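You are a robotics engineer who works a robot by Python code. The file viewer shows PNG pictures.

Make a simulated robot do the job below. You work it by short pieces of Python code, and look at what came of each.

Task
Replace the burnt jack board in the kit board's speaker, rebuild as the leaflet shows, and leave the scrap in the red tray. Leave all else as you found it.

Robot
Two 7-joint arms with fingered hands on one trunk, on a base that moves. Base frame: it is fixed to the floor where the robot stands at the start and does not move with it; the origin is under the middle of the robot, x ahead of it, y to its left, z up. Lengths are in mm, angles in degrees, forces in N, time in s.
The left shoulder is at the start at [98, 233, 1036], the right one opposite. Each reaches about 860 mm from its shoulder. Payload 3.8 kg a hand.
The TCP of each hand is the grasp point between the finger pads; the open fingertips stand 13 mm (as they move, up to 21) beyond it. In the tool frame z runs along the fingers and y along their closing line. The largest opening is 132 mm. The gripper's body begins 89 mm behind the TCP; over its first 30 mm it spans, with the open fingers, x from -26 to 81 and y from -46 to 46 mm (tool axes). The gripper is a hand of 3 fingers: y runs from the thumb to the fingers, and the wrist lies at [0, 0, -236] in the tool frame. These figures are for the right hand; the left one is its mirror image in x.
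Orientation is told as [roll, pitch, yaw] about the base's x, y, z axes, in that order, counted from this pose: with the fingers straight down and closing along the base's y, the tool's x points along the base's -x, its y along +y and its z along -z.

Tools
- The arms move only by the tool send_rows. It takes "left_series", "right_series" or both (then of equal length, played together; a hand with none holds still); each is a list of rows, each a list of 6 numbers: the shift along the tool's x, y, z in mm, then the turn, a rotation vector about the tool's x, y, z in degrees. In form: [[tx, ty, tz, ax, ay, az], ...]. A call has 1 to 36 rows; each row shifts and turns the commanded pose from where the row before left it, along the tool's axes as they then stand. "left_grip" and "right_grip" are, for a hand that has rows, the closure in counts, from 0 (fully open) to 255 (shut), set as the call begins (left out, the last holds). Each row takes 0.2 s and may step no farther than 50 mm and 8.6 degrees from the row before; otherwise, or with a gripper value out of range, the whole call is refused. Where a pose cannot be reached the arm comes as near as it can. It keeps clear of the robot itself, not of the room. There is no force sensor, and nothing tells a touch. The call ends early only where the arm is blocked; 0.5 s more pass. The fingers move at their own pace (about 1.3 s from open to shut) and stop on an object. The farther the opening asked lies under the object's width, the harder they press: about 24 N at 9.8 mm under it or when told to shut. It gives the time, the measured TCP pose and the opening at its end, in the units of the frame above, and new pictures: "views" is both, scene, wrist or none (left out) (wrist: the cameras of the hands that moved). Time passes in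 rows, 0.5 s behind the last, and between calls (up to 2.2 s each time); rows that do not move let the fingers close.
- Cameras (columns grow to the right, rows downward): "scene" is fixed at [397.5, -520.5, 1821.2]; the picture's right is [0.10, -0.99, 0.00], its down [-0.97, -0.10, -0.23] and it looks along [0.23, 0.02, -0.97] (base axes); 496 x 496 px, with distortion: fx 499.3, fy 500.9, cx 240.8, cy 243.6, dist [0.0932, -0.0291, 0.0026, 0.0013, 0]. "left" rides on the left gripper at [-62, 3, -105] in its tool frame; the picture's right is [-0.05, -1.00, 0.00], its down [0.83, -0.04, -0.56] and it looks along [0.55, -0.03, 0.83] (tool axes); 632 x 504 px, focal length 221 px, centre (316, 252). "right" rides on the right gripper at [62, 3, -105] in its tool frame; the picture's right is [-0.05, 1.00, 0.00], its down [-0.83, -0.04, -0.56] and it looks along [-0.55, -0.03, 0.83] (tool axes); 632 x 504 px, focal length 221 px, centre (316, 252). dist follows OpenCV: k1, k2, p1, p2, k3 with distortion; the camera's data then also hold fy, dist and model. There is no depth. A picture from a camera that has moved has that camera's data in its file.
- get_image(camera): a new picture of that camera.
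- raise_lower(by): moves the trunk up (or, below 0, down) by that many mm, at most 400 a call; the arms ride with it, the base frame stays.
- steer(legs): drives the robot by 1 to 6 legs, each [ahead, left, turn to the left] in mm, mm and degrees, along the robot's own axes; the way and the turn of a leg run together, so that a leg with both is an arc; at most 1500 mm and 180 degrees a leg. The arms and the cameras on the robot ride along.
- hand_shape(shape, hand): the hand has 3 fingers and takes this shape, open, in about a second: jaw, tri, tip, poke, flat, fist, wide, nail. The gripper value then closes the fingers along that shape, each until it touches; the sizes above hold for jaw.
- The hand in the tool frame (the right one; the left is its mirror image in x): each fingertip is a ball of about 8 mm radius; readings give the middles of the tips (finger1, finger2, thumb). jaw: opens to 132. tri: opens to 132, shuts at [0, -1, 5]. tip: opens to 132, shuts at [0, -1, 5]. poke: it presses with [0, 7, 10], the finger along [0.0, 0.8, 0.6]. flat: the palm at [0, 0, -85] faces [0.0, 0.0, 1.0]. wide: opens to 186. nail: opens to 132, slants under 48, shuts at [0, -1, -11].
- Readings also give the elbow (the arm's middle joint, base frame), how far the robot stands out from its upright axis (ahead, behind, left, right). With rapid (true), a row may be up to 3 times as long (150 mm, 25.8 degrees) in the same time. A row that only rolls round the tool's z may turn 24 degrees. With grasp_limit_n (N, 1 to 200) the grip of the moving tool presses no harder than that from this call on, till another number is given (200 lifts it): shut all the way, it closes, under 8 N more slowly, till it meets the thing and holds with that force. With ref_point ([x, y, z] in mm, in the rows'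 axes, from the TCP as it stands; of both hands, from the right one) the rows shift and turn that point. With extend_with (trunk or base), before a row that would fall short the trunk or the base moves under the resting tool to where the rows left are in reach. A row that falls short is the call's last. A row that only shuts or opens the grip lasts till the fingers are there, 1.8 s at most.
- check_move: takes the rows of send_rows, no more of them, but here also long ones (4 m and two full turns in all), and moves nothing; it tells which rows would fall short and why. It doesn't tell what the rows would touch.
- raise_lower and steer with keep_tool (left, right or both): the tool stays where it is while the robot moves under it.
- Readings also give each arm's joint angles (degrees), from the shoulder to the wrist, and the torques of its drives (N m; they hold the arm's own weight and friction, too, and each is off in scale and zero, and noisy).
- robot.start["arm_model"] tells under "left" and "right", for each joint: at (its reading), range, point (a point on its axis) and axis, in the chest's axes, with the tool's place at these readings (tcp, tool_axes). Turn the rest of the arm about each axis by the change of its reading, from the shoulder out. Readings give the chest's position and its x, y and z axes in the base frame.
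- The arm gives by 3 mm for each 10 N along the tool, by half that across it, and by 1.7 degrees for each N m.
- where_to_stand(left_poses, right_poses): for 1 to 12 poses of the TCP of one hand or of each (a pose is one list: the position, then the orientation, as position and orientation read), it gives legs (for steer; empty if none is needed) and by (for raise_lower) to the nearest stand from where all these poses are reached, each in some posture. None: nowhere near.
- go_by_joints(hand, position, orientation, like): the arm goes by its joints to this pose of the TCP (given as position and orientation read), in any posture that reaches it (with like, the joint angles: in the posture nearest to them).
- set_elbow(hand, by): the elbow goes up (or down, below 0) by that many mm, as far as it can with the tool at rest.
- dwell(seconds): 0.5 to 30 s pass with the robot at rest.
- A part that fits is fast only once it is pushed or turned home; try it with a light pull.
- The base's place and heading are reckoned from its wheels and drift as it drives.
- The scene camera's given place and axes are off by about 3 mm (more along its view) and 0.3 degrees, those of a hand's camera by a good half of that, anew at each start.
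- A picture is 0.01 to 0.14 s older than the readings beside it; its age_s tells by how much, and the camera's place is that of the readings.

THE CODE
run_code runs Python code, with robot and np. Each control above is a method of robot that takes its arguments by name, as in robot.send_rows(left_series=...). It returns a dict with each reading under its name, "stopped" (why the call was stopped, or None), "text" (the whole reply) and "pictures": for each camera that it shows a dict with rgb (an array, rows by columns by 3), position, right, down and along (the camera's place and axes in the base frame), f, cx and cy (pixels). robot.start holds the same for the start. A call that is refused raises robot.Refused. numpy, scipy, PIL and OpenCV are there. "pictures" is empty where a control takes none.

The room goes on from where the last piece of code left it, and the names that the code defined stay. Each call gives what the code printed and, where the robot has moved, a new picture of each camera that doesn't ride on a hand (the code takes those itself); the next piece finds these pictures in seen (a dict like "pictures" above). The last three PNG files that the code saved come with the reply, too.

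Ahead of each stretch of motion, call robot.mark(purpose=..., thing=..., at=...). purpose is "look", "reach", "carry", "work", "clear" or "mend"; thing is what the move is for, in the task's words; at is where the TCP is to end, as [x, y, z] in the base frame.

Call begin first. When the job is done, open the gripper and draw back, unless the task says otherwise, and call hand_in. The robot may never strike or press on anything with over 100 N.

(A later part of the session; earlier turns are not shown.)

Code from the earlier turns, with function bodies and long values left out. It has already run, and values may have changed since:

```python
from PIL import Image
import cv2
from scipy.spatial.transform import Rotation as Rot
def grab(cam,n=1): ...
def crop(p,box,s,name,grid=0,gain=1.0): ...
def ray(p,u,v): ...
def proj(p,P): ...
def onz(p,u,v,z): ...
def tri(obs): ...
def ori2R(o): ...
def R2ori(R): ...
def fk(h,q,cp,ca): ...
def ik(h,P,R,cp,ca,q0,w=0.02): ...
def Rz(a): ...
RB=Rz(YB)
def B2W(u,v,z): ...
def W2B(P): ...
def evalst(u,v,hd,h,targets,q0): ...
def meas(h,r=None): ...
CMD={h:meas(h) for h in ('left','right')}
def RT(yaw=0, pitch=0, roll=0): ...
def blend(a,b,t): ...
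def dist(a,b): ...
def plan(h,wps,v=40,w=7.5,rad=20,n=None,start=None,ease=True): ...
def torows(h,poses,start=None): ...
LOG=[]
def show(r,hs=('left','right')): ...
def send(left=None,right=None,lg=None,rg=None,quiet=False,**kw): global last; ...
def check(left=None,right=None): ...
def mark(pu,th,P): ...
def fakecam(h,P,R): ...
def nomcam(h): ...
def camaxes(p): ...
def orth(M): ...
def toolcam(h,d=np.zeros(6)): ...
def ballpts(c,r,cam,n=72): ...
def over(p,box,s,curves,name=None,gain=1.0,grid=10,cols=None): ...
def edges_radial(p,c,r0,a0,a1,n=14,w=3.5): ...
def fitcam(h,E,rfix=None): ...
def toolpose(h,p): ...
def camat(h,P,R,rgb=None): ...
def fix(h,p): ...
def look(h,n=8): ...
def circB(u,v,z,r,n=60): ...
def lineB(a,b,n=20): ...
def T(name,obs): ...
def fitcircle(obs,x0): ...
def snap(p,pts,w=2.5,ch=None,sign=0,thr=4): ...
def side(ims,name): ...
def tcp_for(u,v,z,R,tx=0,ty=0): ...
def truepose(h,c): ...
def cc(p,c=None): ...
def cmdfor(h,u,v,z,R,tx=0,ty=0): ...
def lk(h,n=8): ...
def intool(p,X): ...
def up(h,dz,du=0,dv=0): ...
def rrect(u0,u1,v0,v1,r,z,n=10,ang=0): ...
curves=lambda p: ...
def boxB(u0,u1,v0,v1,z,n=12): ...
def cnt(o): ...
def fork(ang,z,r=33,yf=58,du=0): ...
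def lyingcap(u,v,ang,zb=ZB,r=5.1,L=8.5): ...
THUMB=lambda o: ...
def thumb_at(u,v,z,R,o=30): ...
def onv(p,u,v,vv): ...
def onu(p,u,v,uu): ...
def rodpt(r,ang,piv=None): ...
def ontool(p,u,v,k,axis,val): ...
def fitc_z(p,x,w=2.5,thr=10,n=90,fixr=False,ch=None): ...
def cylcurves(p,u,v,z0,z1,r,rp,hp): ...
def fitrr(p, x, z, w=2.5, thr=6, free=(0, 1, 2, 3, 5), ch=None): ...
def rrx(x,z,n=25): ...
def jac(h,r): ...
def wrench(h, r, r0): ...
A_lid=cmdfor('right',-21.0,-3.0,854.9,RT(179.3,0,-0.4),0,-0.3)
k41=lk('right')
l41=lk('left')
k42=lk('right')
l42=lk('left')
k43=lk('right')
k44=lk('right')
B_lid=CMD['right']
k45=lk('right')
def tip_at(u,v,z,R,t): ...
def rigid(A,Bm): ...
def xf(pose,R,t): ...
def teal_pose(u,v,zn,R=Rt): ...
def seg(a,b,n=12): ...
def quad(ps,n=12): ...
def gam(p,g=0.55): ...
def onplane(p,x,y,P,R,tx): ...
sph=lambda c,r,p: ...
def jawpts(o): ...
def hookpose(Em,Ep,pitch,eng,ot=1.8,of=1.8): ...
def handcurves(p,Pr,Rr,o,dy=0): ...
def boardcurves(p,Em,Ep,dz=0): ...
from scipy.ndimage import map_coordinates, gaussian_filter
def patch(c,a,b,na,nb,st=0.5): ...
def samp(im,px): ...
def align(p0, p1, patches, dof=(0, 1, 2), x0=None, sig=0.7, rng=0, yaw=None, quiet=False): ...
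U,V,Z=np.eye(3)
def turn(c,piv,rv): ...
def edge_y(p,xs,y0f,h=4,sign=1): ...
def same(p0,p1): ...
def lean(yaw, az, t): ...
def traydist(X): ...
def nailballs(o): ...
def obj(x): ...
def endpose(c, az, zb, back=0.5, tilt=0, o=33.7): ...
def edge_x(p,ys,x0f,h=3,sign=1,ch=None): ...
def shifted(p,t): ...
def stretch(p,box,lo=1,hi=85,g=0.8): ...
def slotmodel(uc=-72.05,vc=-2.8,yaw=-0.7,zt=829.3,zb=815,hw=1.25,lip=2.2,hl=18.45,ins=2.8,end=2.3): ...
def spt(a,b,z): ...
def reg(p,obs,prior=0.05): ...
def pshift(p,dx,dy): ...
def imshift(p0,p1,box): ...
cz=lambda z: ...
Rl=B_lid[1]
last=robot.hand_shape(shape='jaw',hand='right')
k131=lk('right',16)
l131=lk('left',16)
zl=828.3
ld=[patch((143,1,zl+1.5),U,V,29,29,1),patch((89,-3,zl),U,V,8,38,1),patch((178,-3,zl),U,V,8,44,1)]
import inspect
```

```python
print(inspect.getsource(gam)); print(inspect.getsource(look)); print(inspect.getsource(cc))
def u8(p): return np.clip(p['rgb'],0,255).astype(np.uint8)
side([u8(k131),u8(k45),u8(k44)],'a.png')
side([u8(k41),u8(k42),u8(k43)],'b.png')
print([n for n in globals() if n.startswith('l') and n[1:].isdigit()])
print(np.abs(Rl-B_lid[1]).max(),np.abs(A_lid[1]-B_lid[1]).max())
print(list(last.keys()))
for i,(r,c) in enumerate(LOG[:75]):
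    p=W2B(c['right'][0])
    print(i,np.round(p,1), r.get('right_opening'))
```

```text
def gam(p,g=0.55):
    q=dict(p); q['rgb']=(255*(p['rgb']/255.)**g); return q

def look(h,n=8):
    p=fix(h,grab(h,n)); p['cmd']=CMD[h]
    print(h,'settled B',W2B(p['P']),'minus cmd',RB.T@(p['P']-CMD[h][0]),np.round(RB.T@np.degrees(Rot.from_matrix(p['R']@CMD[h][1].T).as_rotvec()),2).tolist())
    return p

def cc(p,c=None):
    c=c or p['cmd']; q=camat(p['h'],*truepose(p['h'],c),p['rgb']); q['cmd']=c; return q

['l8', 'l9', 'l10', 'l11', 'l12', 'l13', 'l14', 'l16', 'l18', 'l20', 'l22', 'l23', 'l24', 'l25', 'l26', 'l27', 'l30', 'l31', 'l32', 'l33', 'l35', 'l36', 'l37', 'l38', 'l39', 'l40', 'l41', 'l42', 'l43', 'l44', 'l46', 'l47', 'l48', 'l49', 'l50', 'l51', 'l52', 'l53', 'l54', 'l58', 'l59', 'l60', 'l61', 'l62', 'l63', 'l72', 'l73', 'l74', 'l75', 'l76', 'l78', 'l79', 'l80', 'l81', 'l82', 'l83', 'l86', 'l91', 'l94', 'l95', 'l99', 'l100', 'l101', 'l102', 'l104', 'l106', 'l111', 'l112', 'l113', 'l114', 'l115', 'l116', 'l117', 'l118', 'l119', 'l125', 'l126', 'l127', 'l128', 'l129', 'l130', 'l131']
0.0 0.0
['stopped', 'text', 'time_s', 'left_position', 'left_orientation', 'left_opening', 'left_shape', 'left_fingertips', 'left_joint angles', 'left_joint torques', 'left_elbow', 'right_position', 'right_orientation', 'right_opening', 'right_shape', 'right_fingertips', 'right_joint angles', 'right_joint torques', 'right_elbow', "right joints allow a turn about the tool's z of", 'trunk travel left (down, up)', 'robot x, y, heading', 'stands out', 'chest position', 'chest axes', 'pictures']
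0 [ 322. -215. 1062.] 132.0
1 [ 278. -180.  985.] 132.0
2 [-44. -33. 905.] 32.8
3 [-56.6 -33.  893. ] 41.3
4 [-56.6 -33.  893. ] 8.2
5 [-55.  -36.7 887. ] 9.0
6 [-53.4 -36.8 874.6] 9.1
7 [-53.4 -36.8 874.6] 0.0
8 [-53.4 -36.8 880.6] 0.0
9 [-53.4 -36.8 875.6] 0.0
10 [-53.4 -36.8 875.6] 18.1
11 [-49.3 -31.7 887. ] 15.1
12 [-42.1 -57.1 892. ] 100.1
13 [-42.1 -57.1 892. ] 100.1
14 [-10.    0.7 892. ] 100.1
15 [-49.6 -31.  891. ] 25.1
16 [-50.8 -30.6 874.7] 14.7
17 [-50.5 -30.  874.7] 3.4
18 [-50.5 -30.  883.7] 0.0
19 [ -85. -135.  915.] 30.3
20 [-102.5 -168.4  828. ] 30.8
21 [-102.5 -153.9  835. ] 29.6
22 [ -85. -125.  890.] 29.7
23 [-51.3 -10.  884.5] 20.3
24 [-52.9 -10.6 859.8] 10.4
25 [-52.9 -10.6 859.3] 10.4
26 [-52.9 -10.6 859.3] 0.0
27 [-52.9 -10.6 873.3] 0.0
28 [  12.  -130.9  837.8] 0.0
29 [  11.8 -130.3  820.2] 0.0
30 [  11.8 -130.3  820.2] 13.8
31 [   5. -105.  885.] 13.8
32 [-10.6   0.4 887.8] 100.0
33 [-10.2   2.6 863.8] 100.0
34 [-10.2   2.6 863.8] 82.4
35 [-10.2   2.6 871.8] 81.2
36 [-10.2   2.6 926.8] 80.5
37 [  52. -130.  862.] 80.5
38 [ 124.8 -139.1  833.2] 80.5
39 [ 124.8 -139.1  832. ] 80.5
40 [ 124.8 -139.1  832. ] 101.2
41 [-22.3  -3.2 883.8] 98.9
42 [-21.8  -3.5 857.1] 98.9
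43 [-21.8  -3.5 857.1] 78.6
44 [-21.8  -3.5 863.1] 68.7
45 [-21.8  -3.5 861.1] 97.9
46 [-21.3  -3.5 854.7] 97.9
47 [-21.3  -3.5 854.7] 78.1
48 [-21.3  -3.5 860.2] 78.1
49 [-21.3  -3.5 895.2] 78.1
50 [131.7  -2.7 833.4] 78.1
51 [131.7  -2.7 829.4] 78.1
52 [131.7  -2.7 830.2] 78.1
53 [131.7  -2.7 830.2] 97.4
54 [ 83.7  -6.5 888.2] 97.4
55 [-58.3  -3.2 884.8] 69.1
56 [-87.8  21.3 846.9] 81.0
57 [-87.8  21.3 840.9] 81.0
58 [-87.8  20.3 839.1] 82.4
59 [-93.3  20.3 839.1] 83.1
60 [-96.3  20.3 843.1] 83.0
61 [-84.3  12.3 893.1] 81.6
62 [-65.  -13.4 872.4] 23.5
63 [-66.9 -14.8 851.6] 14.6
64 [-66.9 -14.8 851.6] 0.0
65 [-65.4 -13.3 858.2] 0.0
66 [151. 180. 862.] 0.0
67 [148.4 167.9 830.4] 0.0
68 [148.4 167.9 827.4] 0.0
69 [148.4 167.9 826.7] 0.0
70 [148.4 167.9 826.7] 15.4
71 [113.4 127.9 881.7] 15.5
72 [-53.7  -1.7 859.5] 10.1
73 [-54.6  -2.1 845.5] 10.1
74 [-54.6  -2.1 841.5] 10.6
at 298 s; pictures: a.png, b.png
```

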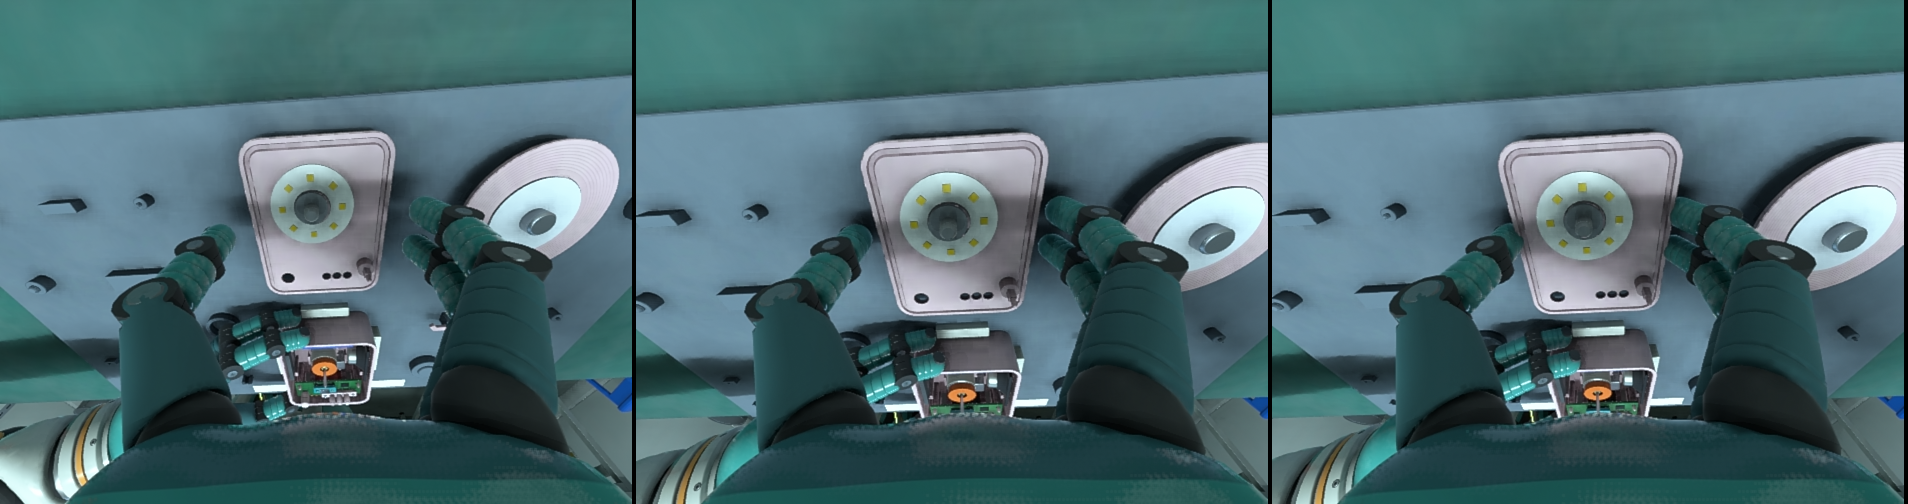

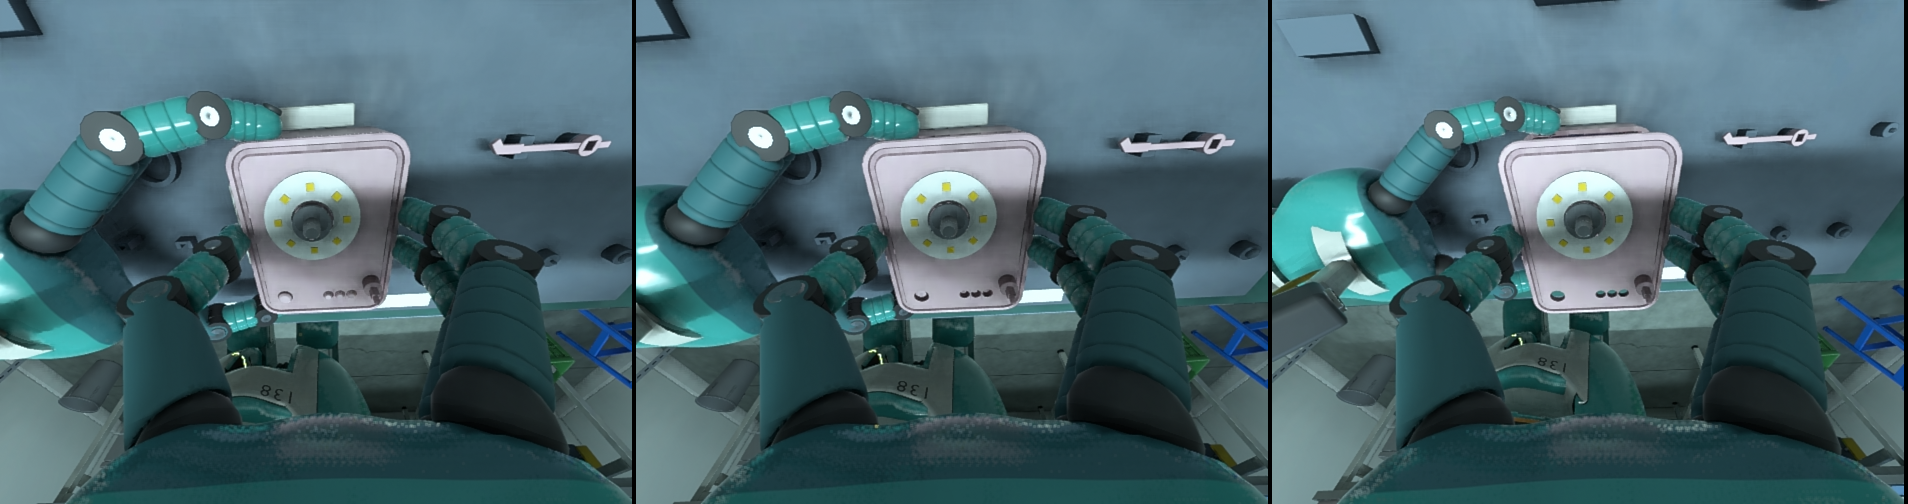

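```python
tg=(B_lid[0]+RB@np.array([-1,0.5,-0.5]),Rl)
mark('reach','lid',tg[0])
send(right=plan('right',[tg],v=10))
k132=lk('right')
x=align(k45,same(k45,k132),ld,yaw=(126,-2.7,829))
x=align(k45,same(k45,k132),ld)
side([u8(k132),u8(k45)],'a.png')
```

```text
right B [132.2  -3.1 830.7] err [ 1.5 -0.9  1. ] [-0.2  0.   0. ] open 98.4 q [122.4, 57.3, -82.4, 92.8, -80.8, 86.6, -26.6] elbow [ -29.3 -252.7 1082.6]
right settled B [132.5  -2.2 830.3] minus cmd [1.8 0.  0.6] [-0.18, 0.11, -0.0]
shift [-0.87, 0.35, -0.11, 0.09] ncc [0.99, 1.0, 0.99]
shift [-0.87, 0.33, -0.12] ncc [0.99, 1.0, 0.99]
at 299 s; pictures: scene, a.png
```

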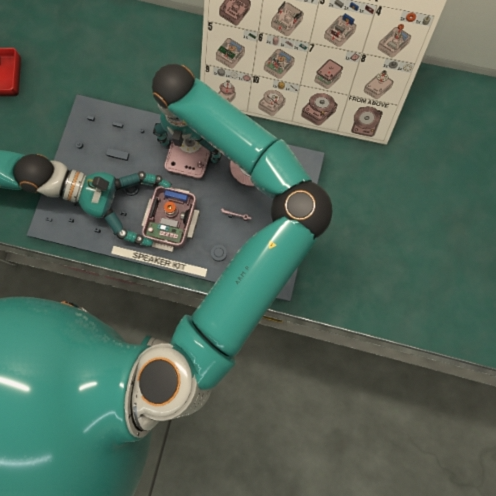

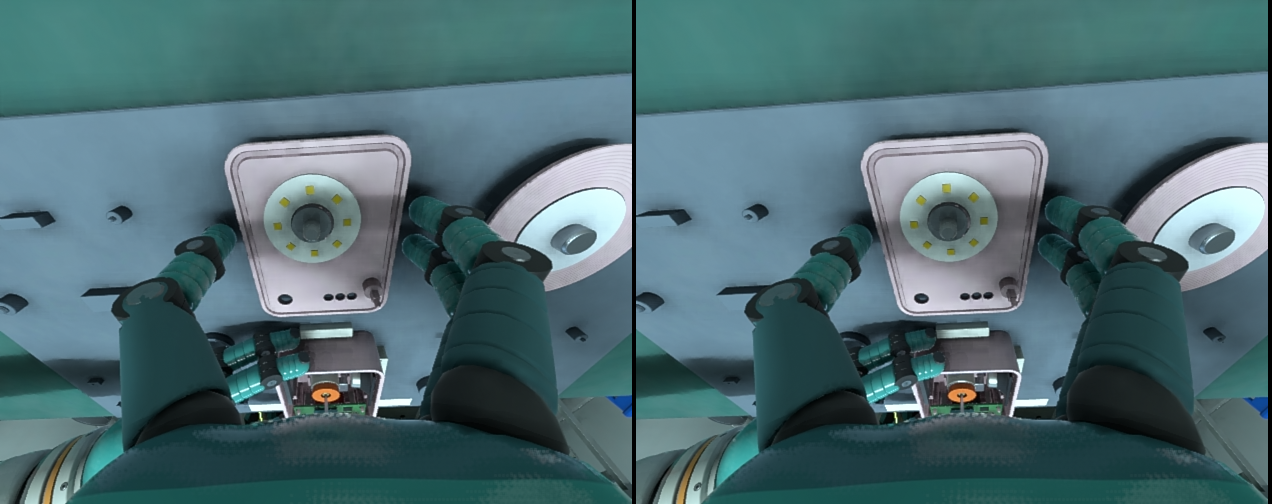

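```python
mark('reach','lid',CMD['right'][0])
send(right=[CMD['right']],rg=255,grasp_limit_n=10)
k133=lk('right')
x=align(k44,same(k44,k133),ld,yaw=(126,-2.7,829))
x=align(k43,same(k43,k133),[X+(k43['cmd'][0]-k45['cmd'][0]) for X in ld],yaw=(-27,-3,893))
side([u8(k133),u8(k43)],'a.png')
```

```text
right B [132.2  -3.1 830.9] err [ 1.5 -0.9  1.2] [-0.2  0.   0. ] open 79.6 q [122.4, 57.3, -82.4, 92.8, -80.8, 86.6, -26.6] elbow [ -29.3 -252.7 1082.6]
right settled B [132.5  -2.2 830.5] minus cmd [1.8 0.  0.8] [-0.15, 0.11, -0.01]
shift [-0.5, 2.88, 1.56, -0.42] ncc [0.99, 0.99, 0.99]
shift [-0.44, 2.91, 1.85, -0.43] ncc [0.85, 0.97, 0.88]
at 301 s; pictures: scene, a.png
```

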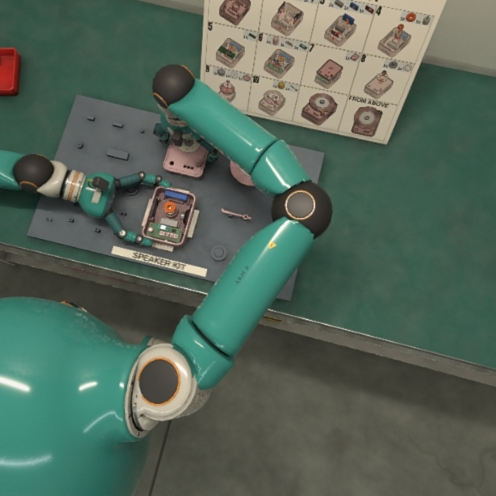

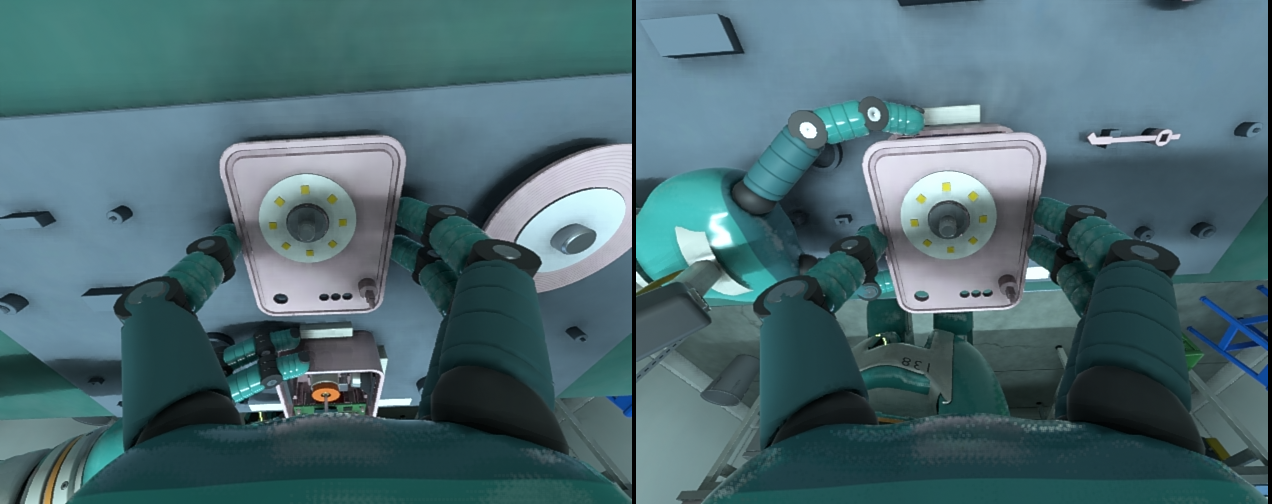

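```python
def align6(p0,p1,patches,piv,x0=None,sig=0.7,free=(0,1,2,3,4,5),quiet=False):
    i0=gaussian_filter(np.sqrt(p0['rgb'].astype(float)),(sig,sig,0)); i1=gaussian_filter(np.sqrt(p1['rgb'].astype(float)),(sig,sig,0))
    def nz(a): a=a-a.mean(0); return a/np.linalg.norm(a)
    ref=[nz(samp(i0,proj(p0,X))) for X in patches]; c=B2W(*piv)
    xx=np.zeros(6) if x0 is None else np.array(x0,float)
    def full(y): x=xx.copy(); x[list(free)]=y; return x
    def res(y):
        x=full(y); R=Rot.from_rotvec(RB@np.radians(x[3:])).as_matrix()
        return [(nz(samp(i1,proj(p1,(X-c)@R.T+c+RB@x[:3])))-r).ravel() for X,r in zip(patches,ref)]
    from scipy.optimize import least_squares
    s=least_squares(lambda y:np.concatenate(res(y)),xx[list(free)],diff_step=None,x_scale=1.0,jac=lambda y:np.array([(np.concatenate(res(y+e*0.05))-np.concatenate(res(y-e*0.05)))/0.1 for e in np.eye(len(y))]).T)
    x=full(s.x)
    if not quiet: print('pose',np.round(x,2).tolist(),'ncc',[round(1-0.5*float(r@r),2) for r in res(s.x)])
    return x
# lid top patches in the seated frame (k41), lid top z=852.7
zt=852.7
LP=[patch((22,32,zt),U,V,6,6),patch((22,-38.5,zt),U,V,6,6),patch((-65,23,zt),U,V,7,7),patch((-65,-13,zt),U,V,6,13),patch((-10.4,0.5,zt+0.8),U,V,24,24,1.0),patch((-76,32,zt),U,V,5,5),patch((-76,-25,zt),U,V,5,6),patch((24,-3,zt),U,V,4,25,0.7)]
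def drawp(p,patches,box,s,name=None):
    c=crop(p,box,s,None)
    for X in patches:
        q=proj(p,X); hull=cv2.convexHull(((q-np.array(box[:2])+0.5)*s).astype(np.int32)); cv2.polylines(c,[hull],True,(255,0,0),1)
    if name: Image.fromarray(c).save(name)
    return c
side([drawp(k41,LP,(200,110,430,330),4),drawp(same(k41,k133),LP,(200,110,430,330),4)],'a.png')
k43s=same(k41,k43)
align6(k41,k43s,LP,(-27,-3,zt))
align6(k43s,same(k41,k44),LP,(-27,-3,zt))
align6(k43s,same(k41,k132),LP,(-27,-3,zt))
align6(k43s,same(k41,k133),LP,(-27,-3,zt),x0=(-.5,2.9,1.6,0,0,-.4))
```

```text
pose [0.03, -0.1, -0.1, -0.36, -0.12, 0.09] ncc [0.97, 0.99, 0.17, 0.59, 0.99, 0.96, 0.96, 0.99]
pose [-0.04, -0.0, 0.44, 0.23, 0.26, -0.07] ncc [0.95, 0.97, 0.95, 0.96, 0.86, 0.92, 0.9, 0.94]
pose [-0.8, 0.53, 1.92, -2.93, -0.75, 0.58] ncc [0.95, 0.95, 0.7, 0.95, 0.8, 0.09, 0.9, 0.87]
pose [-0.54, 2.96, 2.15, -0.04, -0.05, -0.39] ncc [0.95, 0.96, 0.96, 0.96, 0.83, 0.89, 0.9, 0.88]
at 301 s; pictures: a.png
```

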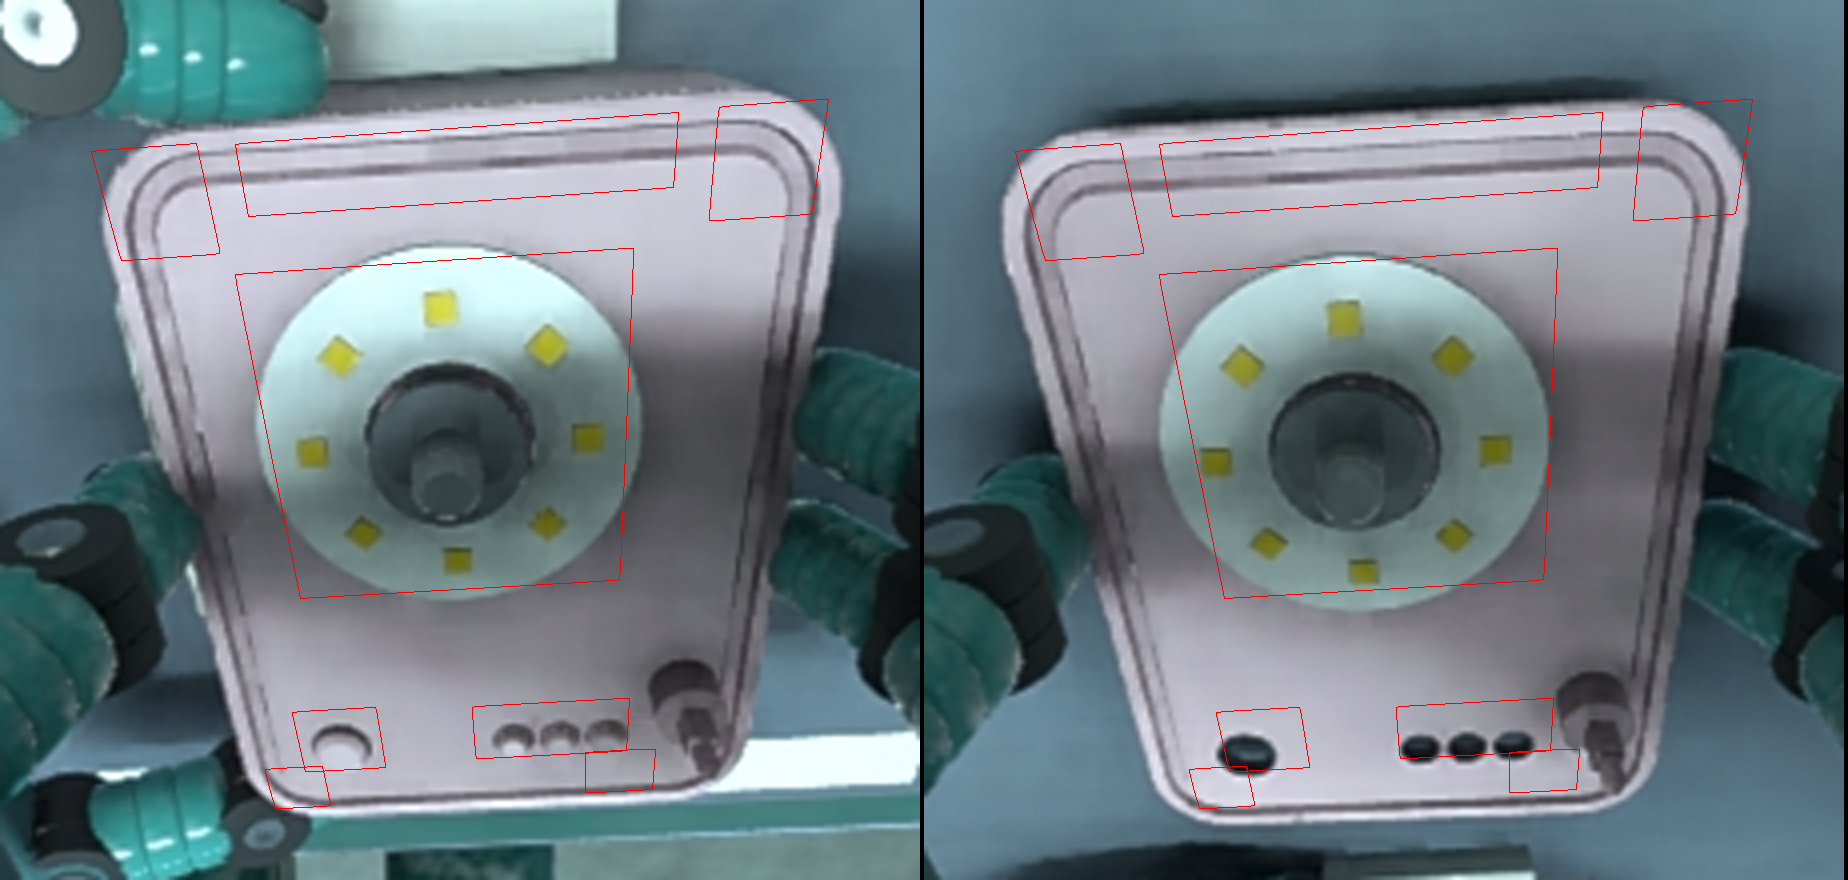

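```python
xl=np.array([-0.54,2.96,2.15,-0.04,-0.05,-0.39])
def mvpts(X,x,piv=(-27,-3,852.7)):
    c=B2W(*piv); R=Rot.from_rotvec(RB@np.radians(x[3:])).as_matrix(); return (X-c)@R.T+c+RB@x[:3]
def ortho(p,c,half,z,x=None,res=0.06,g=0.7):
    n=int(2*half/res); a=np.linspace(half,-half,n)
    UU,VV=np.meshgrid(c[0]+a,c[1]+a,indexing='ij')
    X=B2W(0,0,0)+np.stack([UU,VV,np.full_like(UU,z)],-1).reshape(-1,3)@RB.T
    if x is not None: X=mvpts(X,x)
    q=proj(p,X).reshape(n,n,2).astype(np.float32)
    im=cv2.remap(p['rgb'].astype(np.float32),q[...,0],q[...,1],cv2.INTER_CUBIC)
    im=np.clip(255*(np.clip(im,0,255)/255.)**g,0,255).astype(np.uint8).copy()
    return im
def circ(im,c,half,cc_,r,col=(255,0,0)):
    n=im.shape[0]; s=n/(2*half); cv2.circle(im,(int((half-(cc_[1]-c[1]))*s*16),int((half-(cc_[0]-c[0]))*s*16)),int(r*s*16),col,1,cv2.LINE_AA,4); return im
c=(-10.4,0.5)
ims=[ortho(k41,c,18,856),ortho(k43s,c,18,856),ortho(same(k41,k133),c,18,856,xl)]
side(ims,'a.png')
```

```text
at 301 s; pictures: a.png
```

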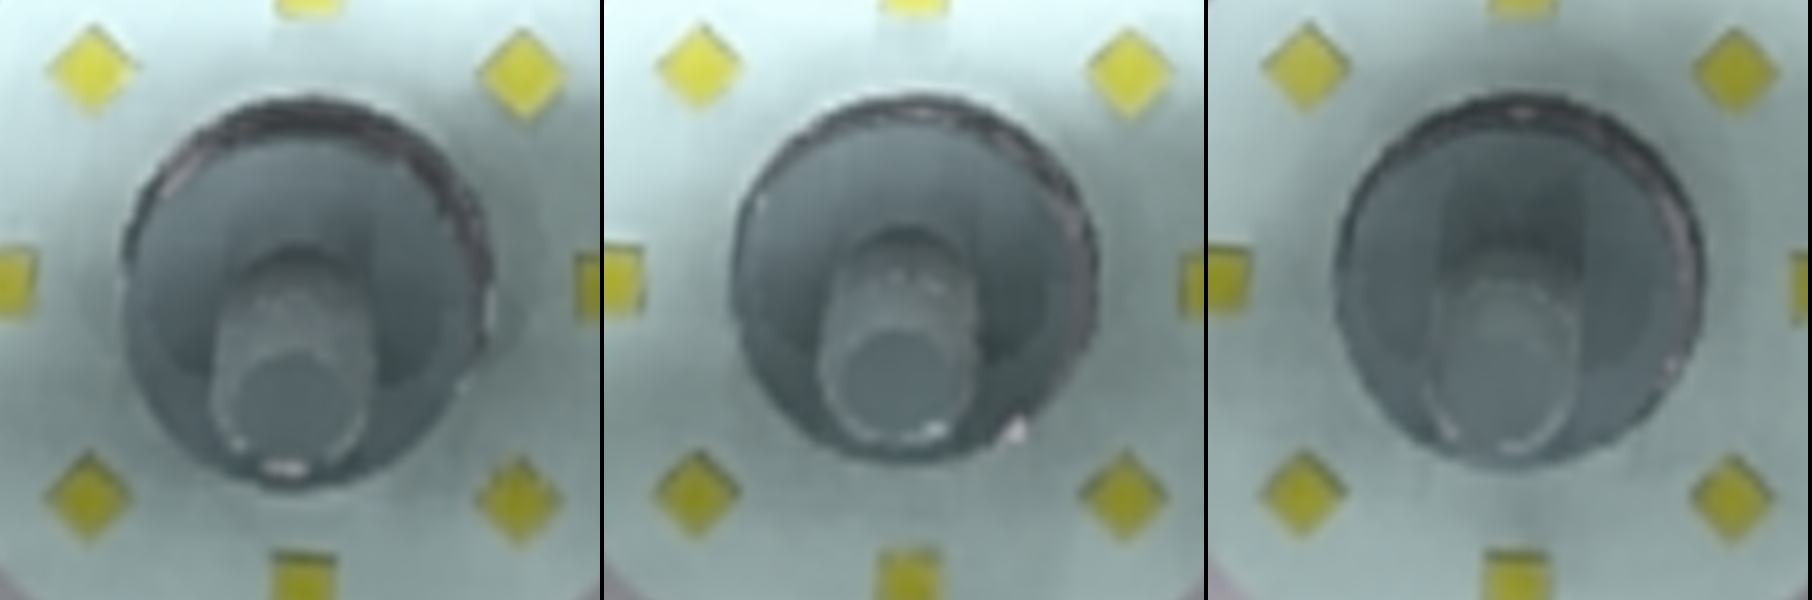

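```python
def cmd_for_lid(x,d=(0,0,0),dyaw=0):
    # hand command that puts the lid (in-hand offset x against k41) on its old seat, shifted by d
    c=B2W(-27,-3,852.7); R=Rot.from_rotvec(RB@np.radians(x[3:])).as_matrix()
    P=(A_lid[0]-c-RB@x[:3])@R; Rr=R.T@A_lid[1]
    Q=Rz(dyaw); return (c+Q@P+RB@np.array(d,float),Q@Rr)
xl2=xl.copy(); xl2[3:5]=0
hov=cmd_for_lid(xl2,(-0.6,0.6,20))
print(W2B(hov[0]))
w1=up('right',66); w2=(hov[0]+np.array([0,0,23.]),hov[1])
ps=plan('right',[w1,w2,hov],v=26,rad=25)
print(len(ps)); check(right=ps)
mark('carry','lid',hov[0])
send(right=ps)
k134=lk('right'); l134=lk('left')
x=align6(k43s,same(k41,k134),LP,(-27,-3,zt),x0=xl)
side([u8(k134),u8(k42),u8(l134)],'a.png')
```

```text
[-21.3  -5.8 872.6]
11
11 every row is in reach
right fingertips at the last pose, as now bent (base frame): [[672.0, -394.0, 868.0], [648.0, -390.0, 868.0], [674.0, -294.0, 868.0]]
right B [-20.6  -6.8 872.4] err [ 0.7 -1.  -0.2] [-0.1 -0.2  0.1] open 77.6 q [127.5, 68.6, -78.0, 126.9, -74.3, 87.1, -2.8] elbow [ -64.8 -299.5 1117.7]
right settled B [-20.6  -5.9 873. ] minus cmd [ 0.8 -0.1  0.5] [-0.15, -0.12, 0.08]
left settled B [-25.7  27.7 833.8] minus cmd [-0.4  0.3  0.3] [-0.16, -0.09, -0.06]
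pose [-0.48, 3.03, 2.98, -1.2, -0.11, -0.33] ncc [0.99, 0.96, 0.91, 0.81, 0.99, 0.98, 0.95, 0.91]
at 303 s; pictures: scene, a.png
```

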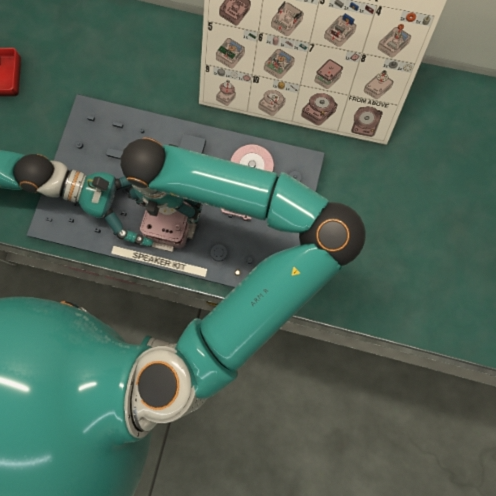

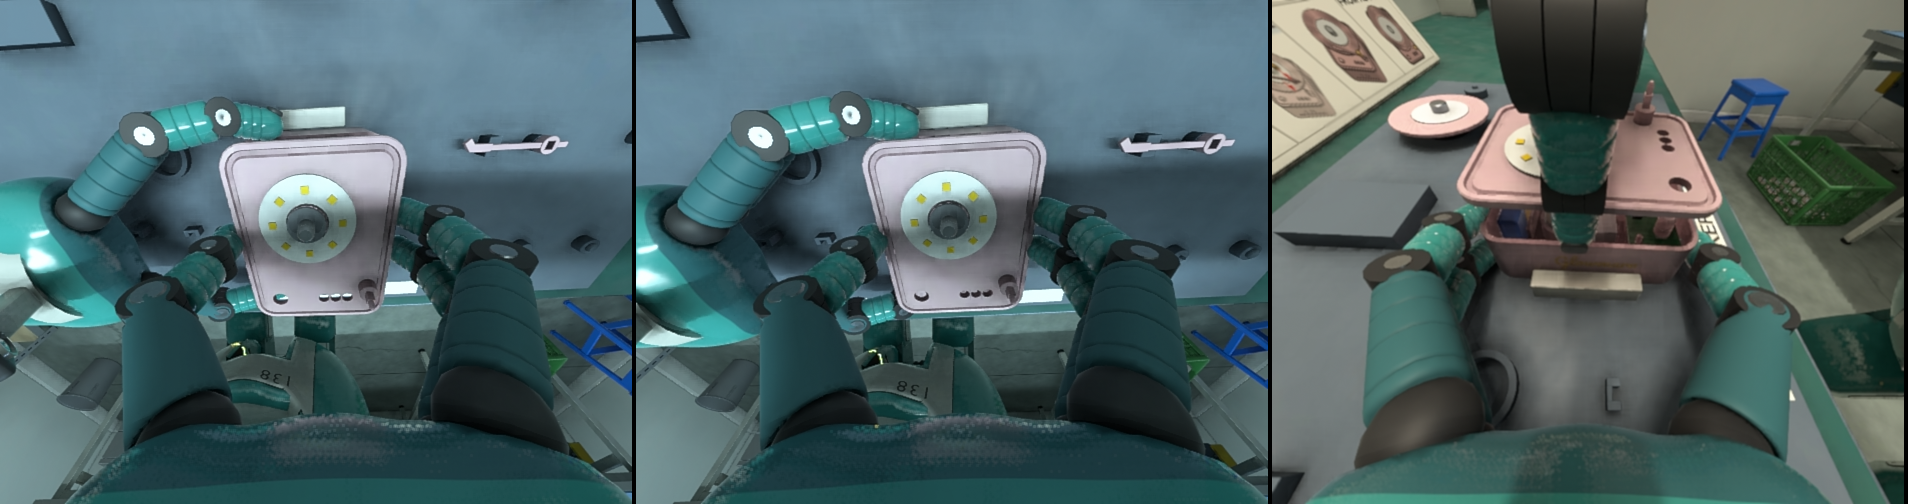

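```python
box=(170,70,470,310)
side([crop(gam(l41,0.7),box,3,None),crop(gam(l134,0.7),box,3,None)],'a.png')
box=(200,90,430,330)
side([crop(gam(k42,0.7),box,4,None),crop(gam(k134,0.7),box,4,None)],'b.png')
for nm in('l41','l42','l43','l134'): print(nm,W2B(globals()[nm]['cmd'][0]))
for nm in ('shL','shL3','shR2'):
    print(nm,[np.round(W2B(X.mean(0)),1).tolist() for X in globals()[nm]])
```

```text
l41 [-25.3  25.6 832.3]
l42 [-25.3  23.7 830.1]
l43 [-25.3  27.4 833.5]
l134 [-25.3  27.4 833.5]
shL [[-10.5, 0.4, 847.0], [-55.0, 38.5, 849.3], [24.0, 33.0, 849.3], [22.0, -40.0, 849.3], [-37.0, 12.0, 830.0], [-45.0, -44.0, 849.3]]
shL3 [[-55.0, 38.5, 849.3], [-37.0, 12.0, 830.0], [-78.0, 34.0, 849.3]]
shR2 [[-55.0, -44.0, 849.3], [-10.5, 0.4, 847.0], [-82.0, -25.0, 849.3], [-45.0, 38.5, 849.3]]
at 303 s; pictures: a.png, b.png
```

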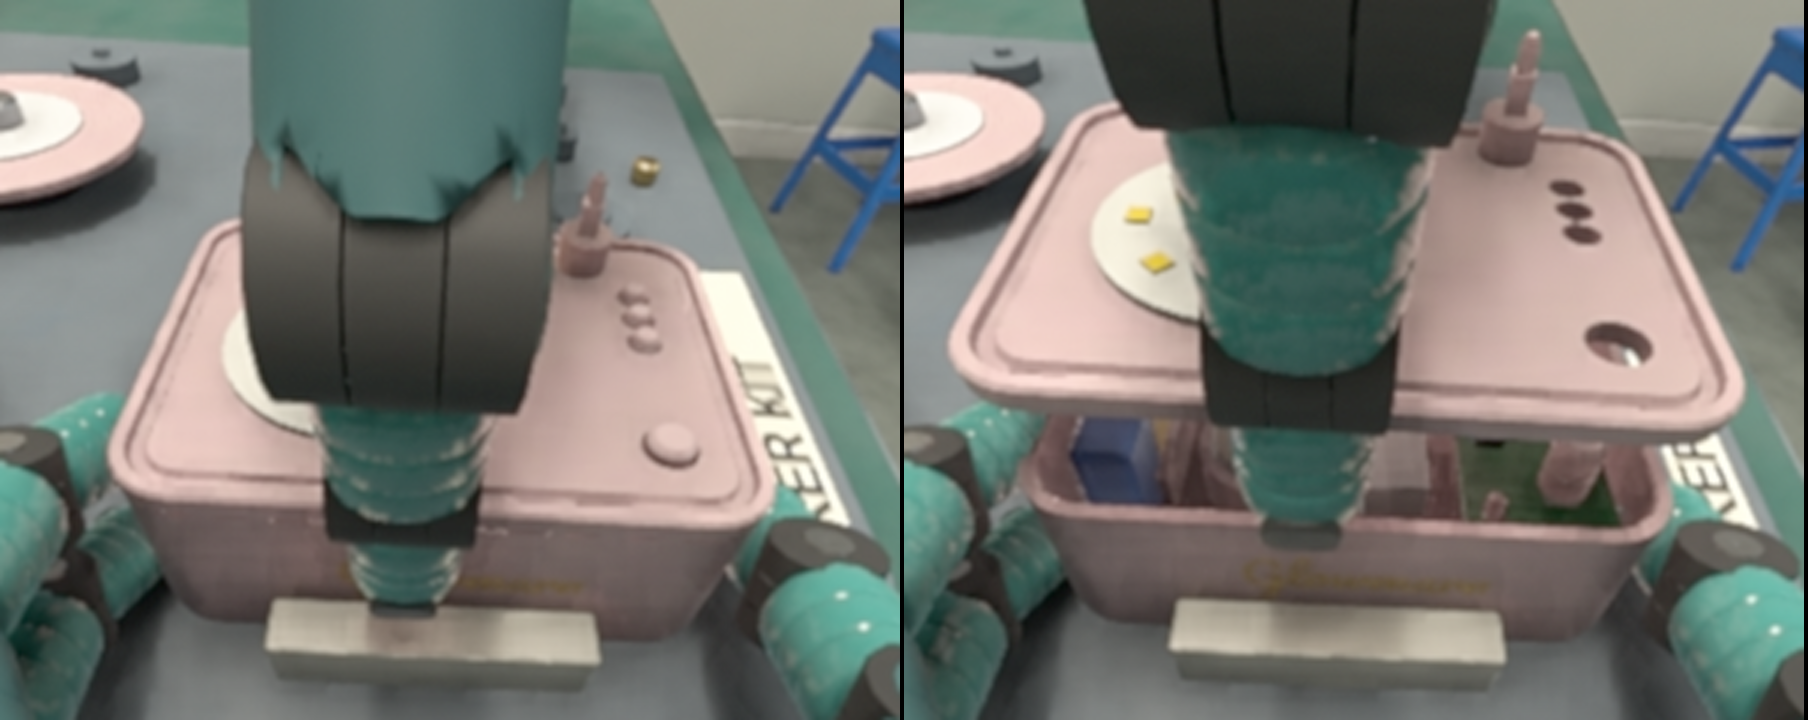

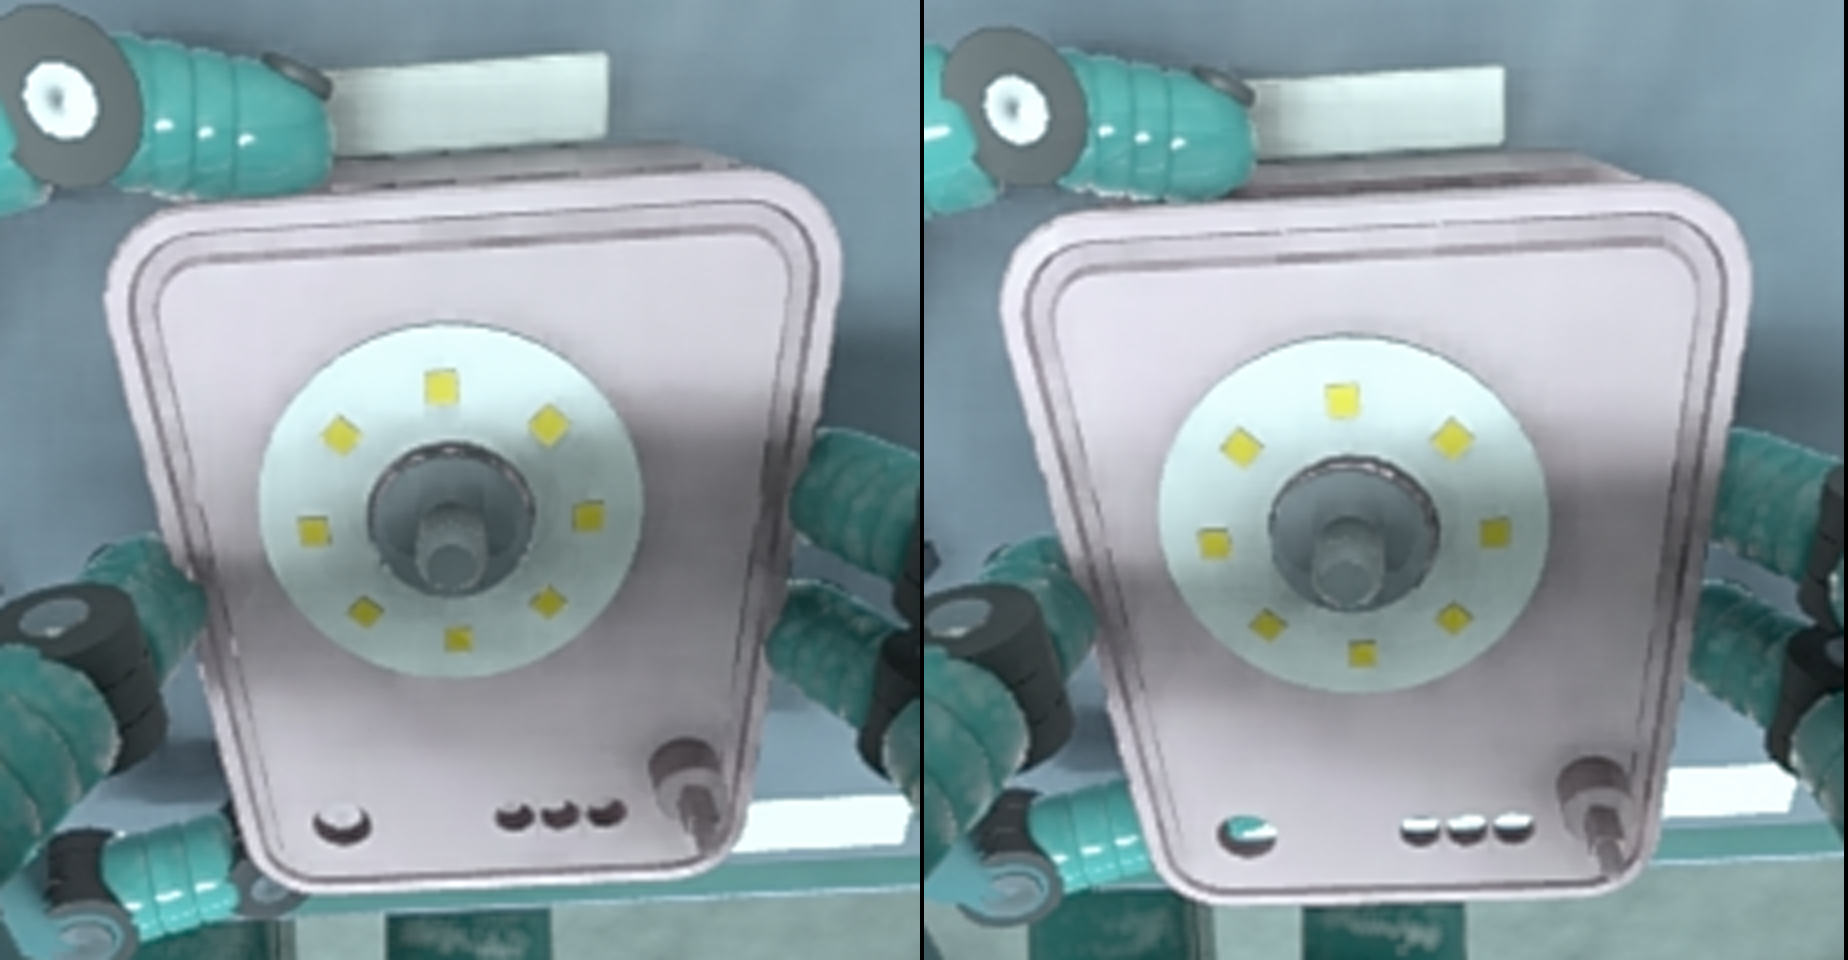

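```python
def pxpatch(p,box,z,st=0.7):
    xs,ys=np.meshgrid(np.arange(box[0],box[2],st),np.arange(box[1],box[3],st))
    C=np.array(p['position']); d=(np.array(p['along'])[None]+((xs.ravel()-p['cx'])/p['f'])[:,None]*np.array(p['right'])+((ys.ravel()-p['cy'])/p['f'])[:,None]*np.array(p['down']))
    if isinstance(z,tuple):
        n=RB@np.eye(3)[z[0]]; o=B2W(*(np.eye(3)[z[0]]*z[1]))
    else: n=np.array([0,0,1.]); o=B2W(0,0,z)
    t=((o-C)@n)/(d@n); return C+d*t[:,None]
def movecam(p,x,piv):
    # the scene appears moved by x (about piv): move the camera by the inverse
    c=B2W(*piv); R=Rot.from_rotvec(RB@np.radians(x[3:])).as_matrix(); q=dict(p)
    q['position']=R.T@(np.array(p['position'])-c-RB@x[:3])+c
    for k in('right','down','along'): q[k]=R.T@np.array(p[k])
    return q
side([crop(gam(l41,0.7),(0,0,632,504),1.5,None,grid=50),crop(gam(k41,0.7),(0,0,632,504),1.5,None,grid=50)],'a.png')
```

```text
at 303 s; pictures: a.png
```

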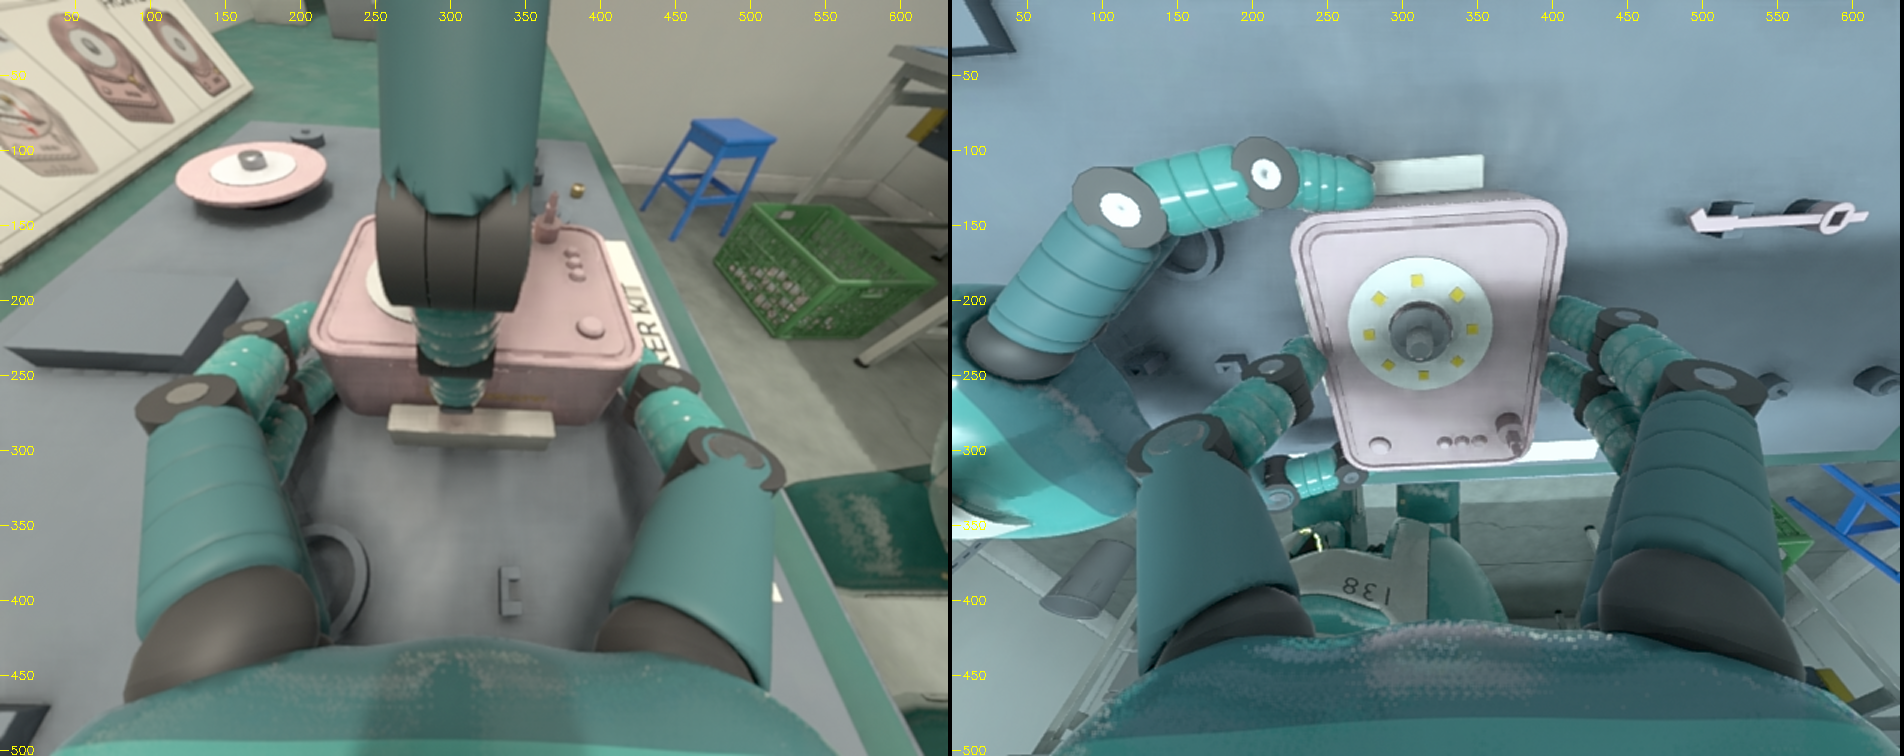

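```python
piv=(-27,-3,852.7)
FL=[pxpatch(l41,b,z) for b,z in [((254,280,280,302),817),((345,280,375,303),817),((328,374,352,413),815),((222,348,250,400),815),((140,183,170,212),820),((118,92,220,125),828),((4,215,60,245),820)]]
FL+=[pxpatch(l41,b,z,1.5) for b,z in [((490,138,590,215),100),((440,78,520,150),300)]]
x=align6(l41,l134,FL,piv); l134c=movecam(l134,x,piv)
SL=[pxpatch(l41,(326,257,368,268),(1,40)),pxpatch(l41,(372,262,412,284),(1,39)),pxpatch(l41,(218,255,256,280),(1,39))]
print('shell'); align6(l41,l134c,SL,piv,free=(0,1))
LL=[pxpatch(l41,b,852.7,0.5) for b in [(210,205,240,232),(243,168,252,200),(372,165,392,190),(380,206,405,228),(400,205,420,240),(345,228,400,239),(235,225,272,235)]]
print('lid'); xlL=align6(l41,l134c,LL,piv,x0=(-0.6,0.6,21,-1.2,0,0))
# right camera
FR=[pxpatch(k41,b,z) for b,z in [((330,98,360,122),819),((488,130,540,160),818),((570,128,612,160),820),((172,232,200,246),816),((535,244,562,268),815),((578,240,610,266),815),((5,5,48,44),818)]]
x=align6(k41,k134,FR,piv,free=(0,1,2,5)); x=align6(k41,k134,FR,piv); k134c=movecam(k134,x,piv)
x=align6(k41,k43,FR,piv); k43c=movecam(k43,x,piv)
x=align6(k41,k42,FR,piv); k42c=movecam(k42,x,piv)
print('lid'); LP2=[LP[i] for i in (0,1,4,5,6,7)]
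xlR=align6(k41,k134c,LP2,piv,x0=(-0.6,0.6,21,-1.2,0,0))
align6(k41,k42c,LP2,piv,x0=(0,0,5.5,0,0,0));align6(k41,k43c,LP2,piv,x0=(0,0,40,0,0,0))
side([drawp(l41,FL+SL+LL,(0,0,632,504),1.5),drawp(k41,FR,(0,0,632,504),1.5)],'a.png')
```

```text
pose [0.02, 2.07, 1.81, 0.03, 0.04, 0.18] ncc [1.0, 1.0, 0.99, 1.0, 1.0, 0.99, 1.0, 0.93, 1.0]
shell
pose [0.09, 0.46, 0.0, 0.0, 0.0, 0.0] ncc [0.9, 0.99, 1.0]
lid
pose [0.57, -0.06, 21.26, -2.06, -1.02, 1.32] ncc [0.94, 0.55, 0.69, 0.18, 0.84, 0.9, 0.94]
pose [-1.72, 1.67, -3.05, 0.0, 0.0, 0.14] ncc [0.95, 0.98, 0.89, 0.89, 0.19, 0.92, 0.97]
pose [-1.31, 1.07, -2.51, 0.33, 0.6, 0.09] ncc [0.98, 0.98, 0.94, 0.88, 0.21, 0.92, 0.97]
pose [-0.11, 0.96, -1.93, 0.23, 0.39, -0.01] ncc [0.97, 0.96, 0.95, 0.87, 0.77, 0.91, 0.93]
pose [0.2, 0.48, -0.48, 0.05, 0.2, 0.01] ncc [1.0, 0.99, 0.99, 0.9, 0.82, 1.0, 0.99]
lid
pose [0.07, -0.39, 22.31, -1.57, -0.86, 0.05] ncc [0.96, 0.96, 0.98, 0.98, 0.97, 0.91]
pose [-0.2, -0.57, 5.61, -0.24, -0.24, -0.06] ncc [0.98, 0.99, 0.99, 0.98, 0.98, 0.99]
pose [-0.14, -0.86, 42.08, -0.53, -0.49, -0.01] ncc [0.97, 0.99, 0.99, 0.98, 0.98, 0.99]
at 303 s; pictures: a.png
```

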